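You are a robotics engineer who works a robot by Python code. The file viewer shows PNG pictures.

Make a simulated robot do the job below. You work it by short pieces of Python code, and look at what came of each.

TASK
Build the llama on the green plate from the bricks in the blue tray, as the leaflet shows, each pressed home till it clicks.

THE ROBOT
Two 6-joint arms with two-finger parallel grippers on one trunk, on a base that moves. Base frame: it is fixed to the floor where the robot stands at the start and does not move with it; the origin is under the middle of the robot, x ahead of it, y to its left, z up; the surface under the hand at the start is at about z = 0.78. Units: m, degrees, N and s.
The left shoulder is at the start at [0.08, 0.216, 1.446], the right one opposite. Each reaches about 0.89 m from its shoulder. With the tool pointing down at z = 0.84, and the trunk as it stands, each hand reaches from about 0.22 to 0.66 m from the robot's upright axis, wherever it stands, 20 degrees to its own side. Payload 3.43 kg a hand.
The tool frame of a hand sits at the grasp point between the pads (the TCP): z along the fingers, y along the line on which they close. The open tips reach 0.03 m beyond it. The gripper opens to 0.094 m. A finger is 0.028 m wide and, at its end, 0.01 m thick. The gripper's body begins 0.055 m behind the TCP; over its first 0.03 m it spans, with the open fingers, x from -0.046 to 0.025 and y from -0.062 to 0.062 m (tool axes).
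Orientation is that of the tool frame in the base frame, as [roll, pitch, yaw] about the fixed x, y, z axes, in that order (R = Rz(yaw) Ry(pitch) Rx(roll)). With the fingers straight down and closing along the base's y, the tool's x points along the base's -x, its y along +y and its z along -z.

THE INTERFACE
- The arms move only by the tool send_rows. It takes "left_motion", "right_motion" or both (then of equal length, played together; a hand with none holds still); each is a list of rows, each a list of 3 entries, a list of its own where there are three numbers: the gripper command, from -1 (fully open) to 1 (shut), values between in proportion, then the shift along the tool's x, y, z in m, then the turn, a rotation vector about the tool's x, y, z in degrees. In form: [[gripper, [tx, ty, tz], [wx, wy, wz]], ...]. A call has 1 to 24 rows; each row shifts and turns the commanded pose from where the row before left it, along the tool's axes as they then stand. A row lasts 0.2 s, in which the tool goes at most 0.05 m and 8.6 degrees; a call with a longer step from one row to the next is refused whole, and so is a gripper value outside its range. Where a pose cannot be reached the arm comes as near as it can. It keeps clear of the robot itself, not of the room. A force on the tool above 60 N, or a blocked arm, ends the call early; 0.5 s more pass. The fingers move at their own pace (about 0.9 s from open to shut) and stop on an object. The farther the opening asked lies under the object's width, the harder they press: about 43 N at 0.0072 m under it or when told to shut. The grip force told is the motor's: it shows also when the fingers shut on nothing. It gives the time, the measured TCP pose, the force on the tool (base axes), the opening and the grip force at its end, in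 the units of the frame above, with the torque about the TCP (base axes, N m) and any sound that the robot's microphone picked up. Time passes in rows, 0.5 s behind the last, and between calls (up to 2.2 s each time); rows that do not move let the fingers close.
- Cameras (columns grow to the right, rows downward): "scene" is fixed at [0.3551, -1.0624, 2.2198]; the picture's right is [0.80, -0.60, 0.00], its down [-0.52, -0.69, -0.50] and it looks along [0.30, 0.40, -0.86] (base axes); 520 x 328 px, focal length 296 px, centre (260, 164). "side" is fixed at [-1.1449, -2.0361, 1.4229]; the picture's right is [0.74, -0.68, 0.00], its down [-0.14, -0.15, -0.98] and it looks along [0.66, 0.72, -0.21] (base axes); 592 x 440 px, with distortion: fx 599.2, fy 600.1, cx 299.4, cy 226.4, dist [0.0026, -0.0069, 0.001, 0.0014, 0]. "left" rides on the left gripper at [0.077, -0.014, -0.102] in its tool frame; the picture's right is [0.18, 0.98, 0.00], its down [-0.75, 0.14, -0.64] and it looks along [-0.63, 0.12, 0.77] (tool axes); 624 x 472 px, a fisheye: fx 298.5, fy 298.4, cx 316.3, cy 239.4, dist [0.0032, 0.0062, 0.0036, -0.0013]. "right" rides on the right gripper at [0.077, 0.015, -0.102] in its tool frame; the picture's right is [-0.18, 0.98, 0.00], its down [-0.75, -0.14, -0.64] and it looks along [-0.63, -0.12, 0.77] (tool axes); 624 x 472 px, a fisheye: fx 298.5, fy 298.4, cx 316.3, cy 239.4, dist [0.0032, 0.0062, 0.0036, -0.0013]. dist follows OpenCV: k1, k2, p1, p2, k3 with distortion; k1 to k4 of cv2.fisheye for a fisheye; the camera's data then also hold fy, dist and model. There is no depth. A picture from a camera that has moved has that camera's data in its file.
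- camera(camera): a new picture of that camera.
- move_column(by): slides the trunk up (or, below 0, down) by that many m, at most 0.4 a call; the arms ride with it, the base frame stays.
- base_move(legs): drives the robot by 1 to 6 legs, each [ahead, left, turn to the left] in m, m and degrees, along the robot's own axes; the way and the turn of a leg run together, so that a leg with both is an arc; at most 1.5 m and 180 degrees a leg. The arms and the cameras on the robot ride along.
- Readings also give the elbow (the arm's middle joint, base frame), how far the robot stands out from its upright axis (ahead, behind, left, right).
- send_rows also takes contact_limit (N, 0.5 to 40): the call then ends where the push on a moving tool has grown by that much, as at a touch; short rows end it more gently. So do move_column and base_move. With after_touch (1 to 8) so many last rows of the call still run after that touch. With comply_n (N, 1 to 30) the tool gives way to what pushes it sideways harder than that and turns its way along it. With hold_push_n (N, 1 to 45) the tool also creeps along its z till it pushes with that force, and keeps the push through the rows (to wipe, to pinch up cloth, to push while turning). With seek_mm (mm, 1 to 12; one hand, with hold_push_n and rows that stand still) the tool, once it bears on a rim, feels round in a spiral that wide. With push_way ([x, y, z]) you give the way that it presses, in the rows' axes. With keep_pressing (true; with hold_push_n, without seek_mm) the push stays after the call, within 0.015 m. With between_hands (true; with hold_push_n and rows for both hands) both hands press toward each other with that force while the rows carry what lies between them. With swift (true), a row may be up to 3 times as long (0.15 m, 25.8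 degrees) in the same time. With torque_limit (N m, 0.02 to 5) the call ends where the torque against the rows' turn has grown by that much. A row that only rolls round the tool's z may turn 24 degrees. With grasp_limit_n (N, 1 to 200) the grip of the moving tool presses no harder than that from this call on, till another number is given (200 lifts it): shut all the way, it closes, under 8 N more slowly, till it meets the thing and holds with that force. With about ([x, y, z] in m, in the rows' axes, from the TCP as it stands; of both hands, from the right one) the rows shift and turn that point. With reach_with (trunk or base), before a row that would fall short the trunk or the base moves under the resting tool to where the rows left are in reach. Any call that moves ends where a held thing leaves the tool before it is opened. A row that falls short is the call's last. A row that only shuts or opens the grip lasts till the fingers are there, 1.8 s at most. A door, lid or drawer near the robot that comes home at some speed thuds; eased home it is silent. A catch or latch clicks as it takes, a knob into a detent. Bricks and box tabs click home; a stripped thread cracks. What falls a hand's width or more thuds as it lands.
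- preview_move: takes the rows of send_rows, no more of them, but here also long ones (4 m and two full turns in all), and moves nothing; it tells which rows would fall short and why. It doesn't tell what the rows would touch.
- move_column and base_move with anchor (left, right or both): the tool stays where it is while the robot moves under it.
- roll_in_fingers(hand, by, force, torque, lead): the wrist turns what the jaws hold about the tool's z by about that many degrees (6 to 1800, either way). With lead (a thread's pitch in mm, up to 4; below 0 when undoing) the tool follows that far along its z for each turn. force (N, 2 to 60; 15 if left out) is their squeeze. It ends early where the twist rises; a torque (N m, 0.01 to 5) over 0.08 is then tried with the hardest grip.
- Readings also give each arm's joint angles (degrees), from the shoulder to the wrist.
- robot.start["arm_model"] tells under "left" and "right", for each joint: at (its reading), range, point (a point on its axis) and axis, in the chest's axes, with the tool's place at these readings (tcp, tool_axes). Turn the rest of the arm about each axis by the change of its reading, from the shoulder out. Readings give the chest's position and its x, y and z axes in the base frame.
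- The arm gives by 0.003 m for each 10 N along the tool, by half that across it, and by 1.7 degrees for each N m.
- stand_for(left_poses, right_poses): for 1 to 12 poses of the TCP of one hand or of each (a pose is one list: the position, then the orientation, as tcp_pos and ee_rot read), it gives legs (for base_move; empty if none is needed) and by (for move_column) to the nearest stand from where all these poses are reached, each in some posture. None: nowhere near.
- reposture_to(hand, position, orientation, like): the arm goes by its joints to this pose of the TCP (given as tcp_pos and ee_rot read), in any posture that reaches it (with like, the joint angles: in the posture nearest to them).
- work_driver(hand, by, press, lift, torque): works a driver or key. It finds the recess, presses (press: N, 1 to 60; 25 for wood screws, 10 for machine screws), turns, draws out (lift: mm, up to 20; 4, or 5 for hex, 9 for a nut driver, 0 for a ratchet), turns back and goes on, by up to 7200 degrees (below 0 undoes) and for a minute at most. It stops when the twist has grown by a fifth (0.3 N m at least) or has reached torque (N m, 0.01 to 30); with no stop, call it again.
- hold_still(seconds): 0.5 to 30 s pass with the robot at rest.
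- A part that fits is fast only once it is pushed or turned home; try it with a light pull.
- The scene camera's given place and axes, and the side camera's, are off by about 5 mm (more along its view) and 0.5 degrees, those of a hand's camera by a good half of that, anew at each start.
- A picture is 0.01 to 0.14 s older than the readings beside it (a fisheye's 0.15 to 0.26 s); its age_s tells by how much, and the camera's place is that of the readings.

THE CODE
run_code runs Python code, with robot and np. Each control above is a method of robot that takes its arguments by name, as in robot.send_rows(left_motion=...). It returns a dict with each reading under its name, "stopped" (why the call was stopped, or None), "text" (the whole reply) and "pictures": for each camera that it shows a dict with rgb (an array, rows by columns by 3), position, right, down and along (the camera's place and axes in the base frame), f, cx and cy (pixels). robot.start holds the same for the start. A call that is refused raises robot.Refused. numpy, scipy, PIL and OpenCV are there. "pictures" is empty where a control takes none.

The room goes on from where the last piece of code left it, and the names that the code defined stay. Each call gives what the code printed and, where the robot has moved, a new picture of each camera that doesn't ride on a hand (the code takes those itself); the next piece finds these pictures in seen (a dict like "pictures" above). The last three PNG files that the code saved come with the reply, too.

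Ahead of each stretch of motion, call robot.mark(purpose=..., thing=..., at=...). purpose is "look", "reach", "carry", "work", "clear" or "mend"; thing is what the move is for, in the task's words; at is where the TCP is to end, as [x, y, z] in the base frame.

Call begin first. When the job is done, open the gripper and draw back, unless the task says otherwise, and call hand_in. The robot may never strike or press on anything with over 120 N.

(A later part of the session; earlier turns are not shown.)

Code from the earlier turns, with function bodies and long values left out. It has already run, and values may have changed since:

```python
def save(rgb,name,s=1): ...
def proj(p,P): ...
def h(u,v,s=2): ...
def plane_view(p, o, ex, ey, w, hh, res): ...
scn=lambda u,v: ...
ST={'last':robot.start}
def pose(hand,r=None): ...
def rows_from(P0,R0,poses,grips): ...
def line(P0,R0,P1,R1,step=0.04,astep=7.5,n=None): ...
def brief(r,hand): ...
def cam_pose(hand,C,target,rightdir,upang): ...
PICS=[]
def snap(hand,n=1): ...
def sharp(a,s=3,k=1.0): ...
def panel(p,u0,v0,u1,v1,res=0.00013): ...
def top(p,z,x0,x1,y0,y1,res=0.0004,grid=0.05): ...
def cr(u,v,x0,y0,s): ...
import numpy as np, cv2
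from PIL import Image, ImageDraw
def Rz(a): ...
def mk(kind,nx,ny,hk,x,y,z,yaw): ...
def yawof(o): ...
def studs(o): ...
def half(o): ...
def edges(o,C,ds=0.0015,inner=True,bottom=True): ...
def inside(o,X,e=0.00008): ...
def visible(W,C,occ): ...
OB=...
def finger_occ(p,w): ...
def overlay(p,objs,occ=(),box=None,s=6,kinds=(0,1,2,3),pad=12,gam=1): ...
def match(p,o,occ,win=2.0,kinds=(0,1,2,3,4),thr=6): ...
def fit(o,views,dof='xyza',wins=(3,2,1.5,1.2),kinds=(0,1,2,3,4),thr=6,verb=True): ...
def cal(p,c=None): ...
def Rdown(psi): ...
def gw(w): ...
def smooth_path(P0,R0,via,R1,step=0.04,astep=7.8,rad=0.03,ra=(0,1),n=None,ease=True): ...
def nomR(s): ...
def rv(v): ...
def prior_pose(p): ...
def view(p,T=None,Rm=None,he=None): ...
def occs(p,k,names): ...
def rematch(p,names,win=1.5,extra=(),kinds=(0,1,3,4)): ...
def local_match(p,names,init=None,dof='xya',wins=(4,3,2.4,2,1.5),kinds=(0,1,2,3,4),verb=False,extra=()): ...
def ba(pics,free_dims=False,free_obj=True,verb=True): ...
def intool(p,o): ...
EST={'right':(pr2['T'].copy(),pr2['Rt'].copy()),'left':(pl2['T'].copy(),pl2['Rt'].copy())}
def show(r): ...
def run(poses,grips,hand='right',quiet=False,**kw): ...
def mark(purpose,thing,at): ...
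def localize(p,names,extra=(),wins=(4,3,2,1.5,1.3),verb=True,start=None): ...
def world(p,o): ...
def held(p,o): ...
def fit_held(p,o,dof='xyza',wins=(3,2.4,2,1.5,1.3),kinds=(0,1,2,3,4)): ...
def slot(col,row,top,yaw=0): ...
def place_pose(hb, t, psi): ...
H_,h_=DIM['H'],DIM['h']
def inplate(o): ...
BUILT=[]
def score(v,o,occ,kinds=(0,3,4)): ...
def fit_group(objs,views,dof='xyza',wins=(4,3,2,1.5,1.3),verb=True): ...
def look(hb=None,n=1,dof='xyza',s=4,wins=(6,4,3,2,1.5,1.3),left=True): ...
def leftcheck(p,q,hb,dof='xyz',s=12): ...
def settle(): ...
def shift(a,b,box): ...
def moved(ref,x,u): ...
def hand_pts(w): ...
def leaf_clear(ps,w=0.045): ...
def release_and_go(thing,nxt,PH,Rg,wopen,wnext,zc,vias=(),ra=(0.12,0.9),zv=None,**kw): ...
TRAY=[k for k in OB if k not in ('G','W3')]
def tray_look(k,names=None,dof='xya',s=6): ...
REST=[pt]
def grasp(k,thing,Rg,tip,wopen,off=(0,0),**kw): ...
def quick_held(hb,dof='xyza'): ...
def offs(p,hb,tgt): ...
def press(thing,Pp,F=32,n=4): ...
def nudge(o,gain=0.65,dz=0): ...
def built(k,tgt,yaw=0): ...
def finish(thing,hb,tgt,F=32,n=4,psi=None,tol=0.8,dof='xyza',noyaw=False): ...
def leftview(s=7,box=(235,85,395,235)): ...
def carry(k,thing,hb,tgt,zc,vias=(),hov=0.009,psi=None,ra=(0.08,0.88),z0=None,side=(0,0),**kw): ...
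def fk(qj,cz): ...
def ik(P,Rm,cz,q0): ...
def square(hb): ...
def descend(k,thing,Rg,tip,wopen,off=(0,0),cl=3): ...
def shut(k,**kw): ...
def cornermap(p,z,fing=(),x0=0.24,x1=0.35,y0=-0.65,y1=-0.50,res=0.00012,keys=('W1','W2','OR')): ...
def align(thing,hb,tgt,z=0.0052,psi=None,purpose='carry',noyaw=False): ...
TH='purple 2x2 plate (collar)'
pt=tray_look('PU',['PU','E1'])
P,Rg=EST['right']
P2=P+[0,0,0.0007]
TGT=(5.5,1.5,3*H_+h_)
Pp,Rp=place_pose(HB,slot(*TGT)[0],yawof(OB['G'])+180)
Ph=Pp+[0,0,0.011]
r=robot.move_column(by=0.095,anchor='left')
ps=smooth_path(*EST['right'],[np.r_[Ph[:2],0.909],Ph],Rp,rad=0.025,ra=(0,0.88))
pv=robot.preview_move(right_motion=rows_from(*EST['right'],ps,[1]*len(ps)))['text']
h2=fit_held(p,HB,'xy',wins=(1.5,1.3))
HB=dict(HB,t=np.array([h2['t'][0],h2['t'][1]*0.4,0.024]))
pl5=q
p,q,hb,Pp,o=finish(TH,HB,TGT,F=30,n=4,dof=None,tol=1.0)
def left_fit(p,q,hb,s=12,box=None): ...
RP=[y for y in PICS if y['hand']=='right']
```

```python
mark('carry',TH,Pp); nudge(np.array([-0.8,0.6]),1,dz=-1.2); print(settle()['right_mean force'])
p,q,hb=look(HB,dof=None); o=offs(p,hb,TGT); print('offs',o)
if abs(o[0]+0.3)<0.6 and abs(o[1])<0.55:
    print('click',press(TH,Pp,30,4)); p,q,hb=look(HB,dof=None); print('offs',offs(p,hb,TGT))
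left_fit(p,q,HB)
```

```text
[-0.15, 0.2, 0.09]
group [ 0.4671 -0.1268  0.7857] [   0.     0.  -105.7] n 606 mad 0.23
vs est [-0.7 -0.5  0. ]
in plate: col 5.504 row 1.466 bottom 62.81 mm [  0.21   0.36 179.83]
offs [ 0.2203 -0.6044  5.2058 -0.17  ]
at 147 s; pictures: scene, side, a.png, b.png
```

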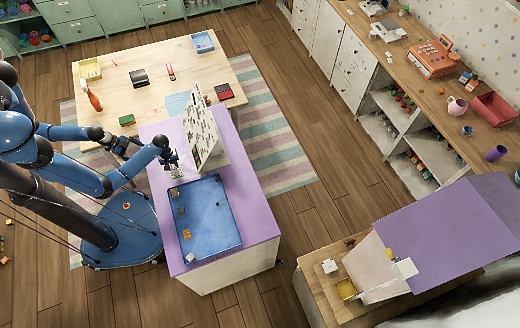

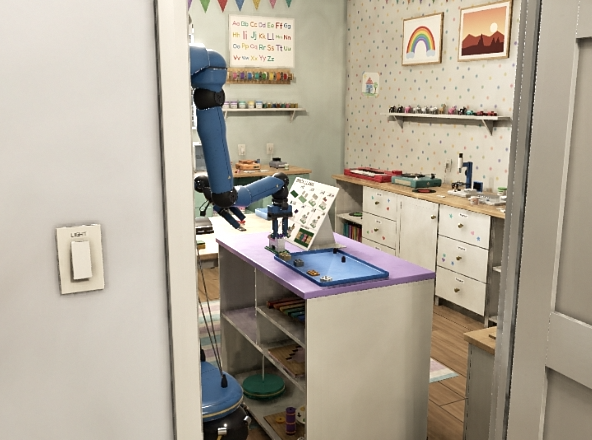

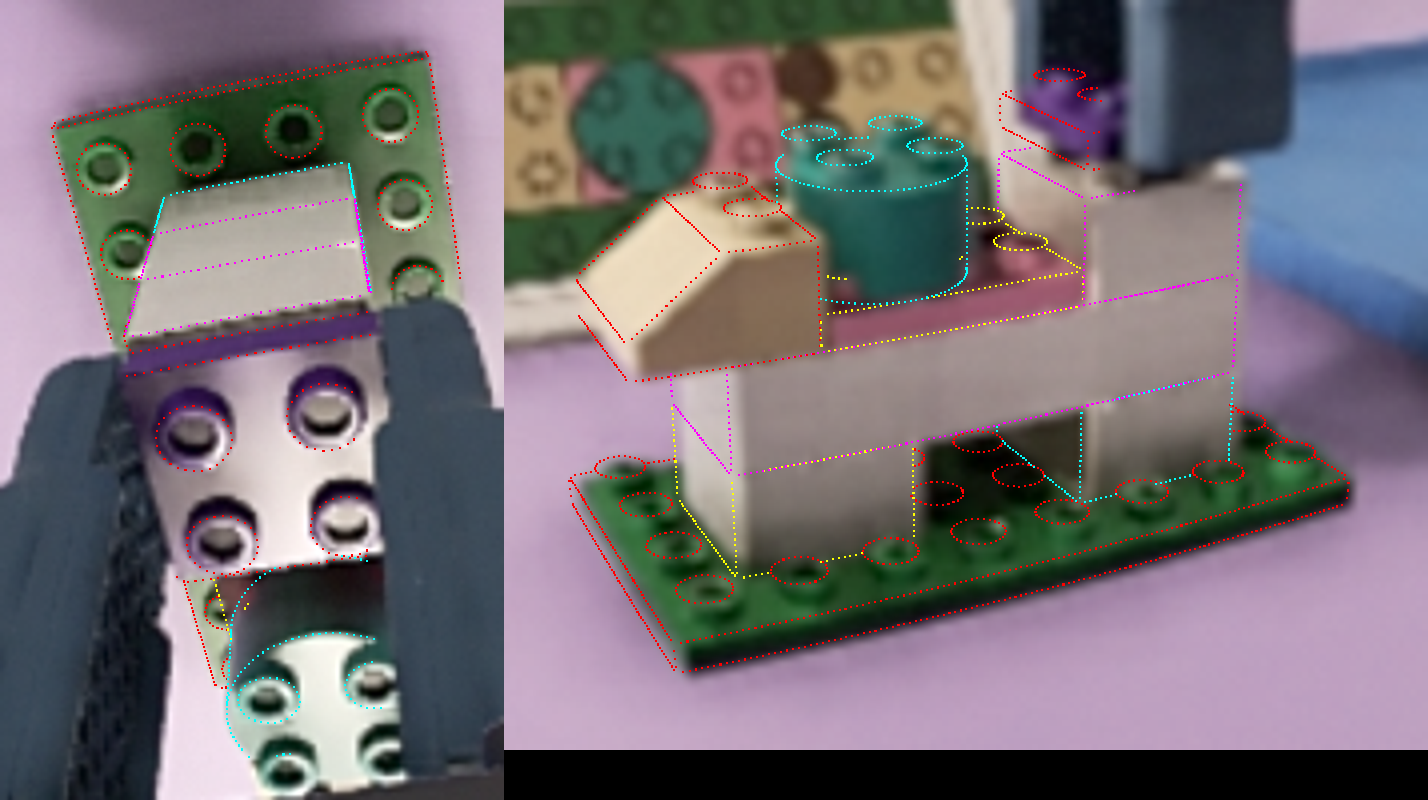

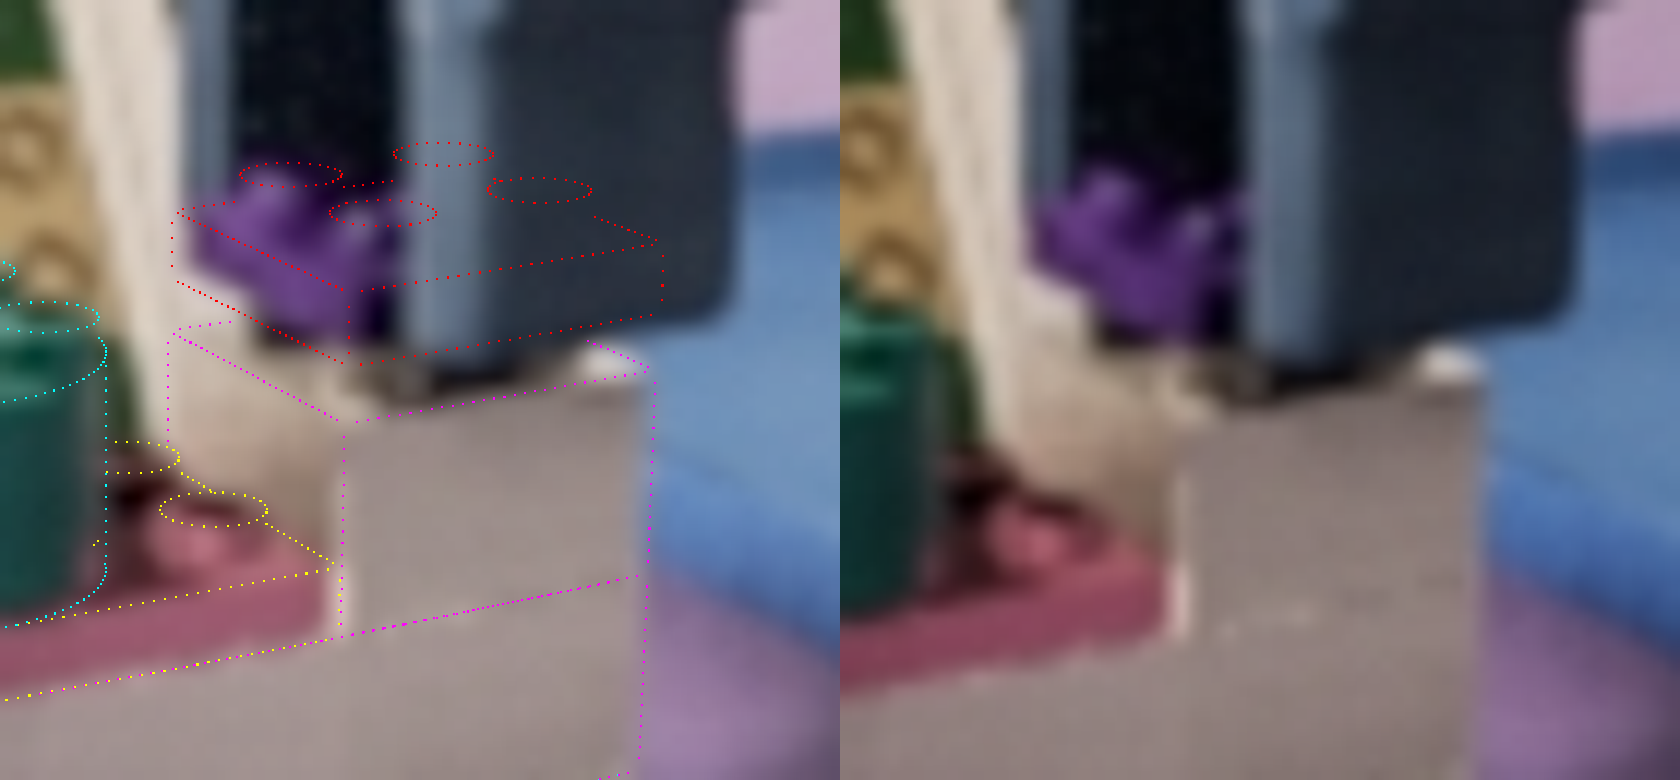

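```python
mark('work',TH,Pp); nudge(np.array([0.4,-0.35]),1)
print('click',press(TH,Pp,30,4)); p,q,hb=look(HB,dof=None); print('offs',offs(p,hb,TGT)); _=fit_held(p,HB,'xyz',wins=(1.5,1.3))
left_fit(p,q,HB)
```

```text
t: 148.1 | tcp_pos: [0.4555, -0.1602, 0.8779] | ee_rot: [-179.9, 0.1, -105.9] | wrist_force: [-4.6, -3.6, 30.9] | mean force: [-2.07, -2.42, 18.11] | wrist_torque: [0.22, 0.08, -0.03] | width: 0.0307 | grasp_force: 42.7 | joint angles: [-8.2, 4.1, 0.0, 95.3, 0.1, -99.4, -65.9] | stopped: None
t: 149.1 | tcp_pos: [0.456, -0.16, 0.8781] | ee_rot: [179.9, -0.1, -105.9] | wrist_force: [-0.3, 0.2, 1.3] | mean force: [-1.37, -1.1, 7.98] | wrist_torque: [-0.01, -0.01, -0.01] | width: 0.0307 | grasp_force: 42.7 | joint angles: [-8.4, 4.0, 0.0, 95.8, -0.1, -100.0, -65.7] | stopped: None
click False
group [ 0.4658 -0.1271  0.787 ] [   0.      0.   -105.77] n 595 mad 0.25
vs est [ 0.3  0.  -1.6]
in plate: col 5.489 row 1.483 bottom 60.93 mm [  0.12   0.1  179.86]
offs [-0.0132 -0.3368  3.3335 -0.14  ]
held mm [-2.41  0.04 23.9 ] rot [-0.  0. -0.]
at 149 s; pictures: scene, side, a.png, b.png
```

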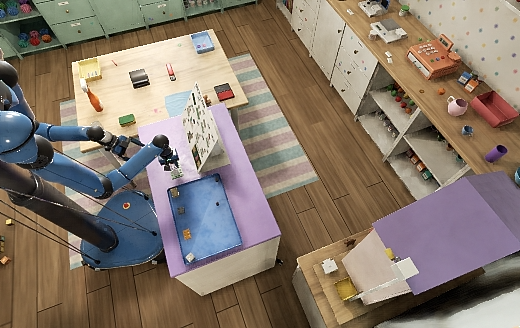

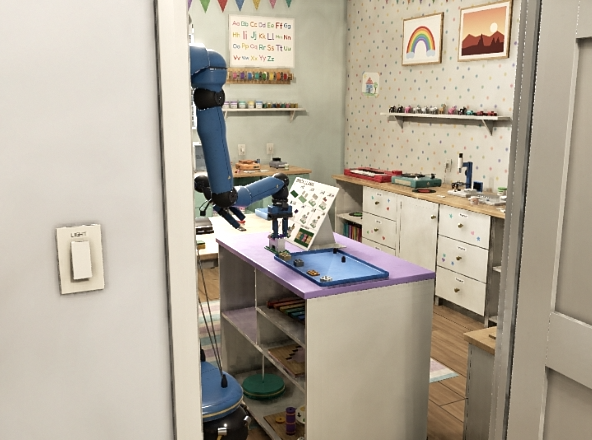

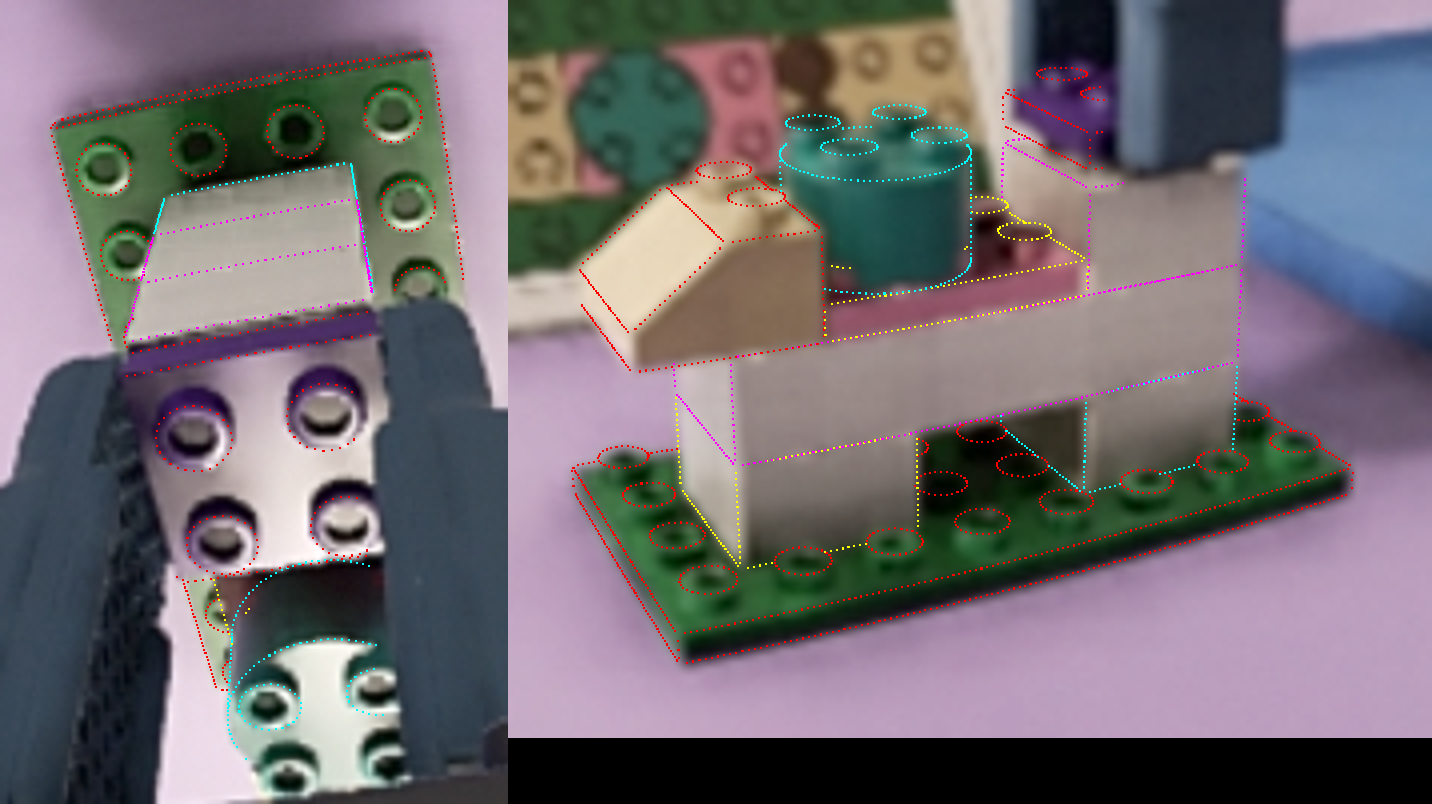

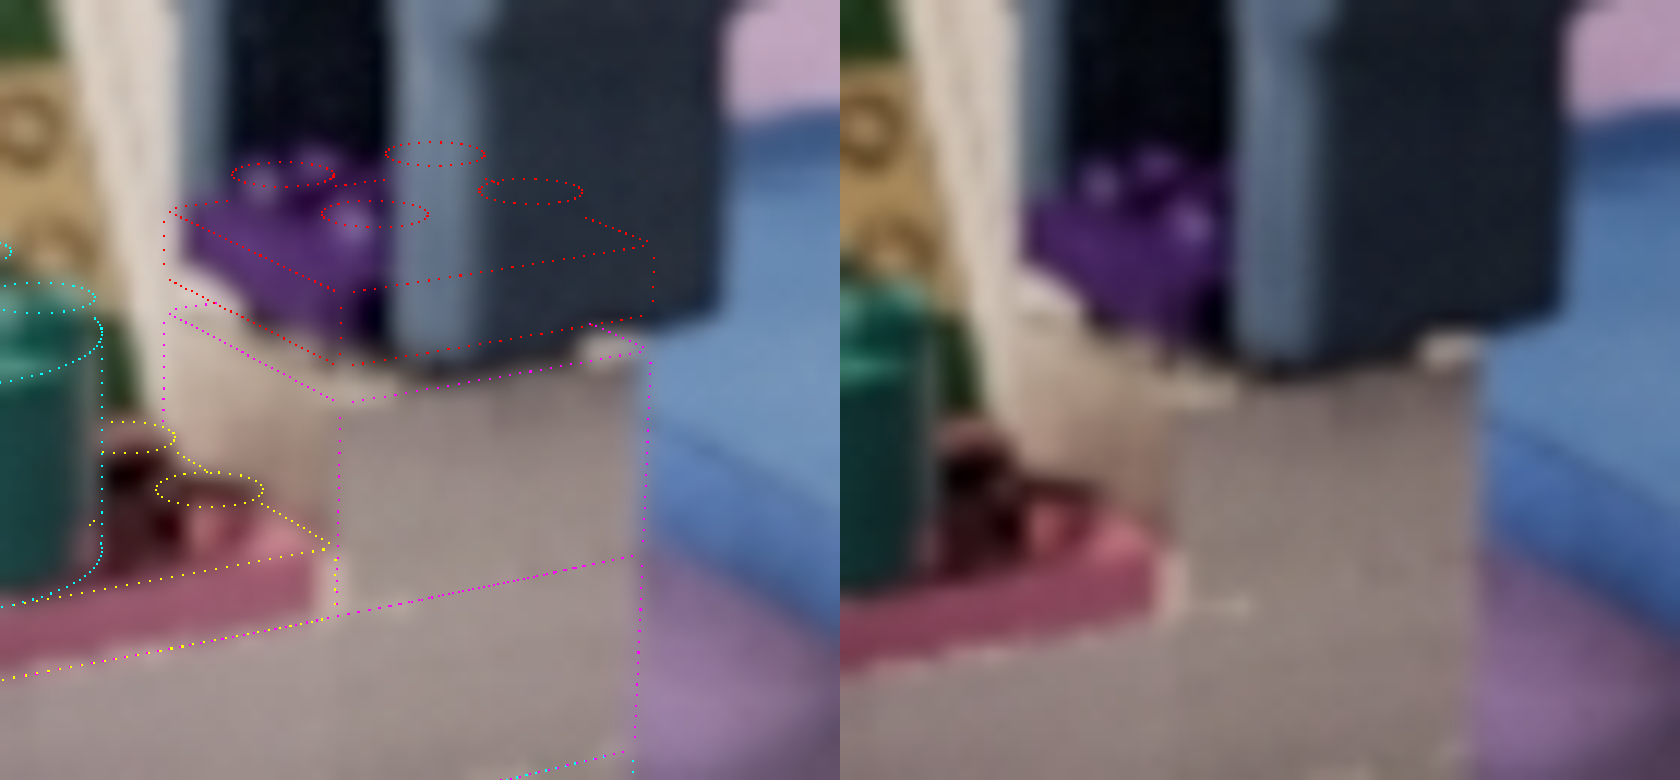

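```python
G=OB['G']; ex,ey,ez=G['R'].T; o0=slot(6.5,1.5,3*H_)[0]-0.0001*ex
def face(p_):
    a=plane_view(view(p_),o0-0.024*ey+0.016*ez,ey,-ez,0.048,0.032,0.00006); a=np.clip(255*(a/255.)**0.7,0,255).astype(np.uint8)
    im=Image.fromarray(a); d=ImageDraw.Draw(im)
    for y in (-0.0159,0,0.0159):
        for z in (-0.01,0,0.0042,0.0106): u_,v_=(y+0.024)/6e-5,(0.016-z)/6e-5; d.line([u_-8,v_,u_+8,v_],fill=(255,255,0)); d.line([u_,v_-8,u_,v_+8],fill=(255,255,0))
    return np.array(im)
save(face(p),'a.png',1.6)
q8=snap('left',8); q8['w']=0.094; left_fit(p,q8,HB,s=16,box=(262,165,312,215))
```

```text
at 149 s; pictures: a.png, b.png
```

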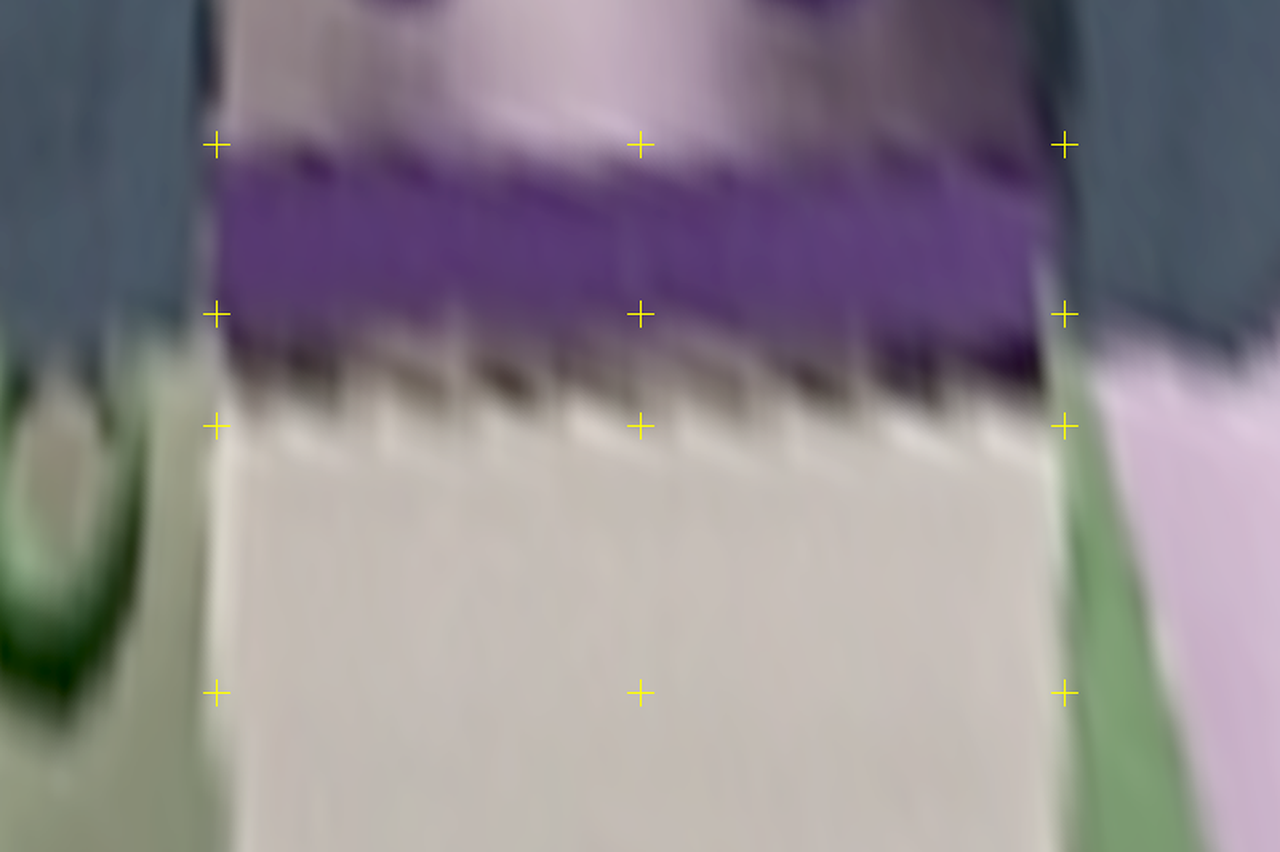

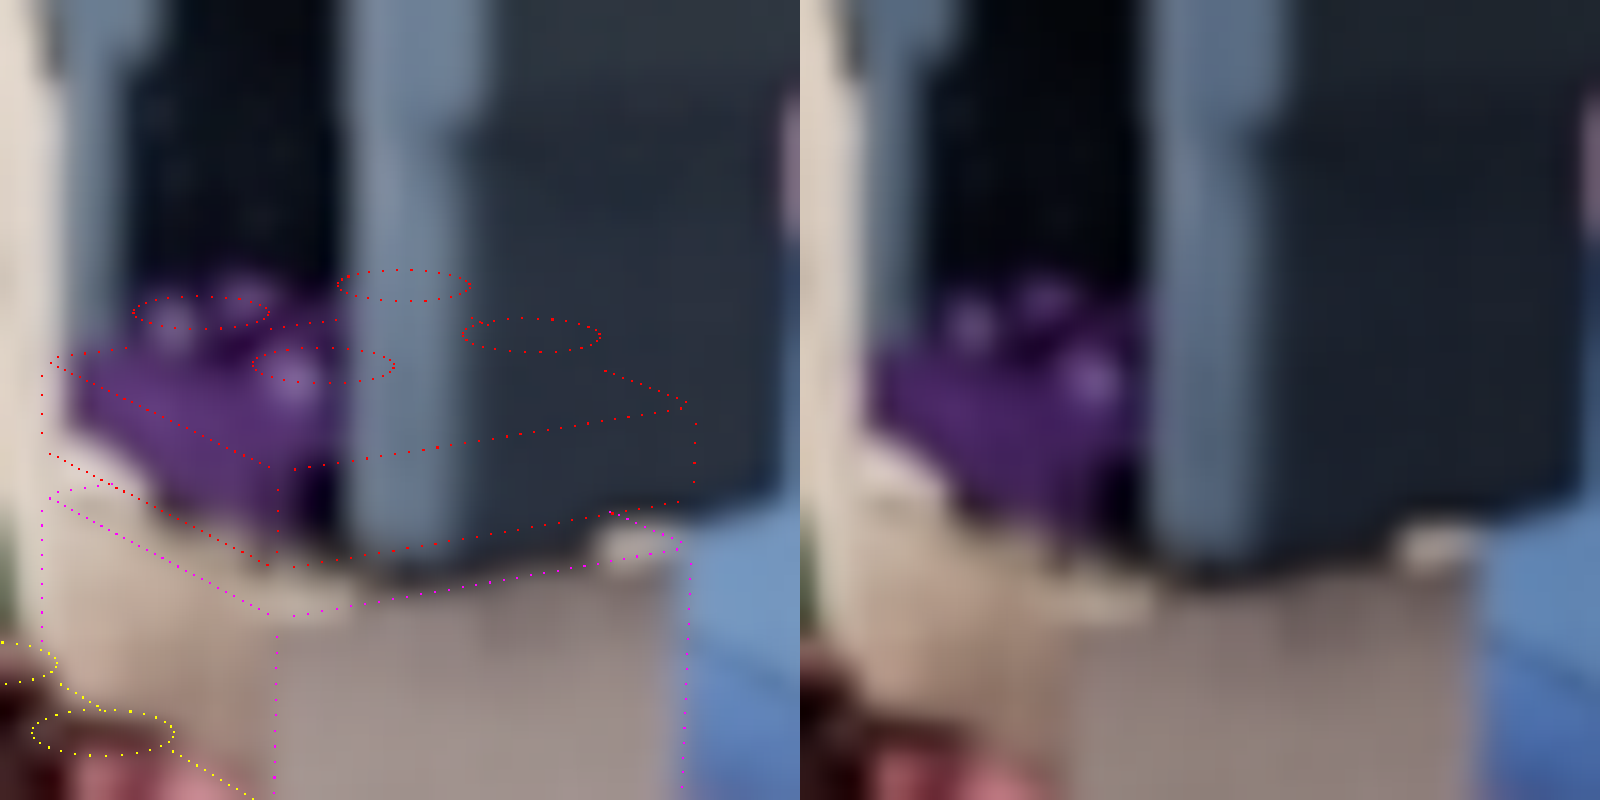

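```python
def reseat(thing,da,dc,up=0.0028,back=0.0012):
    P,Rm=EST['right']; d=OB['G']['R']@np.array([da,dc,0])*1e-3; end=P+d+[0,0,up-back]
    mark('mend',thing,end); run([(P+[0,0,up],Rm),(P+d+[0,0,up],Rm),(end,Rm)],1,quiet=True); print(settle()['right_mean force'])
reseat(TH,-1.0,0.45)
p,q,hb=look(HB,dof=None); o=offs(p,hb,TGT); print('offs',o)
left_fit(p,q,HB,s=16,box=(262,165,312,215)); save(face(p),'c.png')
```

```text
[0.16, 0.16, 0.07]
group [ 0.4672 -0.1269  0.7865] [   0.      0.   -105.77] n 604 mad 0.23
vs est [ 0.2  0.  -0.3]
in plate: col 5.453 row 1.440 bottom 62.25 mm [  0.11   0.09 179.88]
offs [-0.5904 -1.0249  4.6542 -0.12  ]
at 150 s; pictures: scene, side, a.png, b.png, c.png
```

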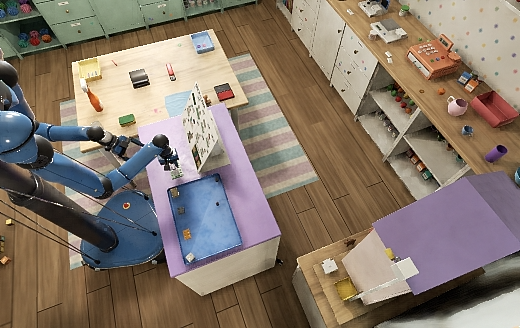

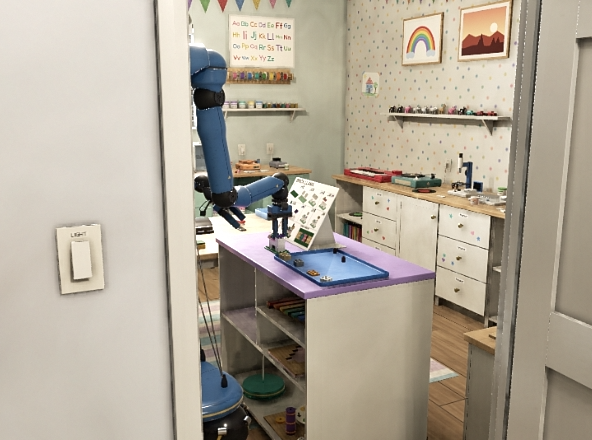

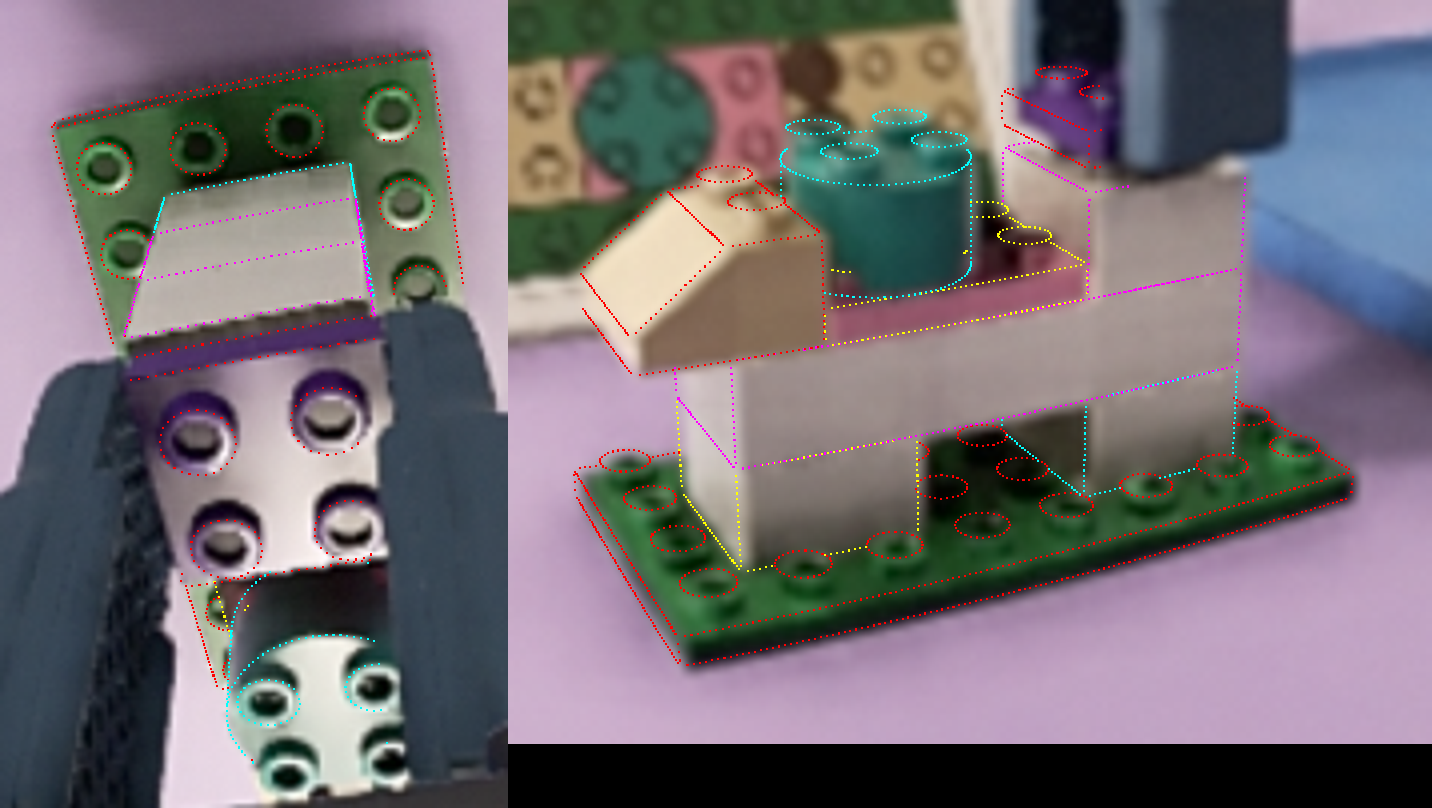

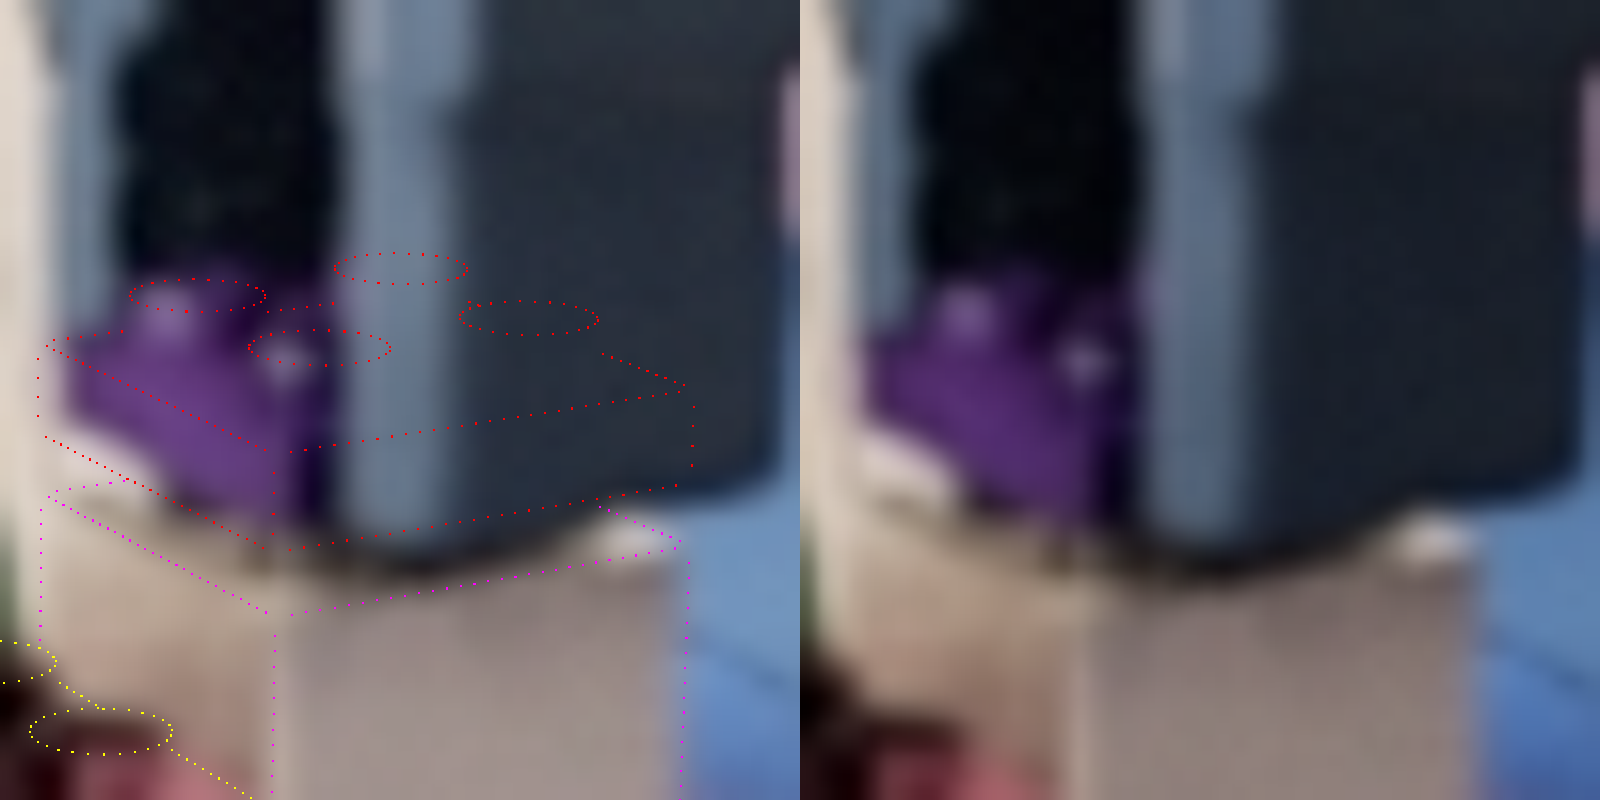

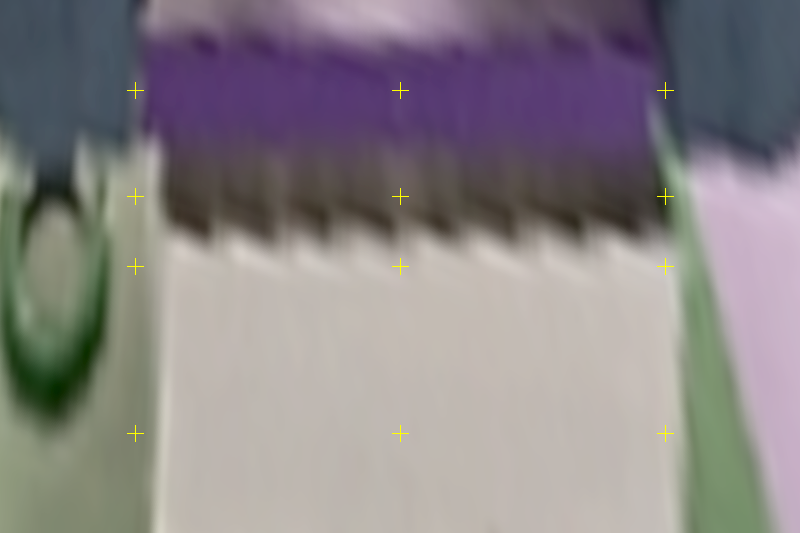

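```python
HB=dict(HB,t=HB['t']+np.array([0.61,0.13,-1])*0.001)
mark('mend',TH,Pp); nudge(np.array([0.25,-1.0]),1,dz=-0.5); print(settle()['right_mean force'])
p,q,hb=look(HB,dof=None); o=offs(p,hb,TGT); print('offs',o)
if abs(o[0]+0.1)<0.45 and abs(o[1])<0.45:
    print('click',press(TH,Pp,30,4)); p,q,hb=look(HB,dof=None); print('offs',offs(p,hb,TGT))
left_fit(p,q,HB,s=16,box=(262,165,312,215))
```

```text
[-0.11, -0.02, 0.37]
group [ 0.4668 -0.1267  0.7867] [   0.     0.  -105.7] n 618 mad 0.23
vs est [-0.5 -0.3 -1.1]
in plate: col 5.504 row 1.496 bottom 61.68 mm [  0.12   0.08 179.81]
offs [ 0.2235 -0.1231  4.0848 -0.19  ]
t: 152.4 | tcp_pos: [0.4567, -0.1596, 0.8745] | ee_rot: [-179.9, -0.1, -105.7] | wrist_force: [-3.0, -2.0, 28.4] | mean force: [-1.77, -1.77, 15.11] | wrist_torque: [0.0, 0.23, 0.03] | width: 0.0306 | grasp_force: 42.7 | joint angles: [-8.4, 4.4, 0.0, 94.2, -0.1, -98.7, -65.8] | heard: click | stopped: None
t: 153.4 | tcp_pos: [0.457, -0.1594, 0.8739] | ee_rot: [-180.0, 0.0, -106.0] | wrist_force: [-0.2, 0.7, 0.0] | mean force: [-0.93, -1.06, 7.31] | wrist_torque: [0.01, -0.04, -0.01] | width: 0.0306 | grasp_force: 43.2 | joint angles: [-8.6, 4.0, 0.0, 95.0, -0.1, -99.1, -65.6] | stopped: None
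click True
group [ 0.4664 -0.1266  0.7868] [   0.      0.   -106.05] n 577 mad 0.22
vs est [ 0.4  0.4 -1.5]
in plate: col 5.488 row 1.514 bottom 57.76 mm [   0.      0.01 -179.93]
offs [-0.0358  0.1611  0.1588  0.07  ]
at 153 s; pictures: scene, side, a.png, b.png
```

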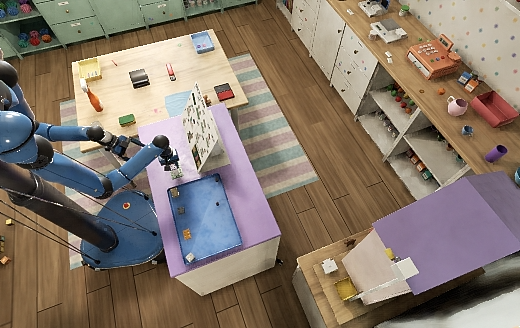

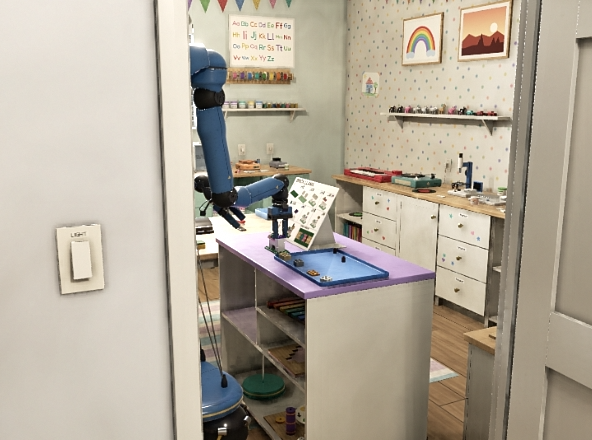

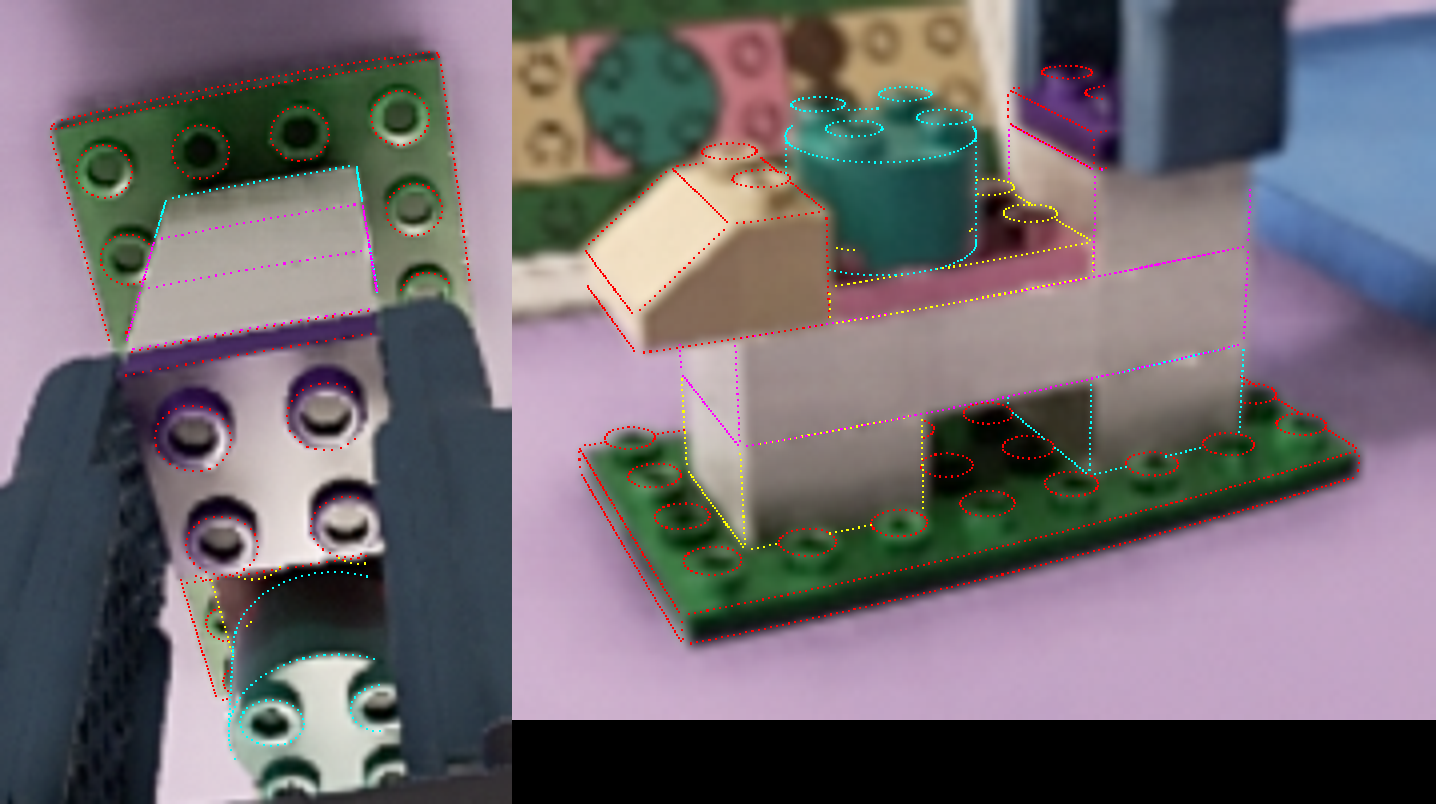

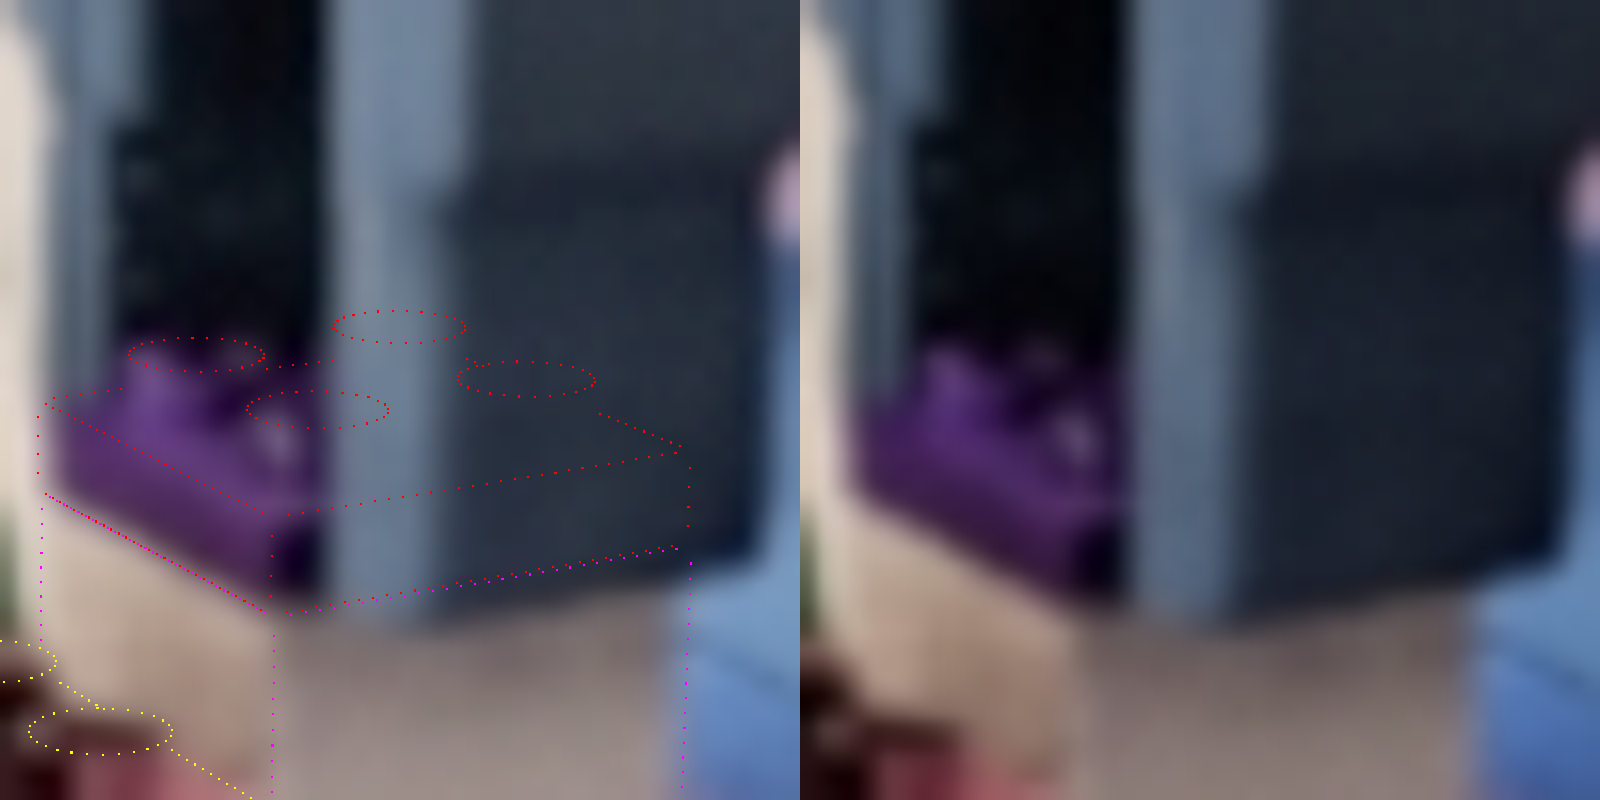

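```python
built('PU',TGT)
Rg=Rdown(yawof(OB['W2'])); PH=np.r_[OB['W2']['t'][:2],0.845]
release_and_go(TH,'white 2x2 brick (upper neck)',PH,Rg,0.041,0.038,0.902,ra=(0.07,0.92),zv=0.875)
TH='white 2x2 brick (upper neck)'
pt=tray_look('W2'); REST.append(pt); q=leftview()
```

```text
rows 15 leaflet clearance 0.095
t: 158.2 | tcp_pos: [0.2879, -0.6077, 0.8488] | ee_rot: [-180.0, -0.4, -173.1] | wrist_force: [1.1, -0.3, 0.0] | mean force: [0.2, -0.37, 0.13] | wrist_torque: [-0.02, -0.01, 0.01] | width: 0.0376 | grasp_force: 0.0 | joint angles: [62.0, 14.4, 0.0, 76.9, -0.4, -91.5, -68.9] | stopped: None
['W2', 'OR', 'GY']
loc right [ 0.2869 -0.609   0.847 ] [ 179.99   -0.38 -173.2 ] vs read [-0.7 -0.8 -2.1] [-0.01 -0.02 -0.08] vs est [ 0.4 -2.8  2. ] n 729 mad 0.24
t [ 0.2866 -0.6063  0.8022] rpy [0.   0.   6.84] n 218 mad 0.22
moved mm [ 0.1 -0.1  0. ] in tool [-0.3  2.8 44.8]
at 158 s; pictures: scene, side, a.png, l.png
```

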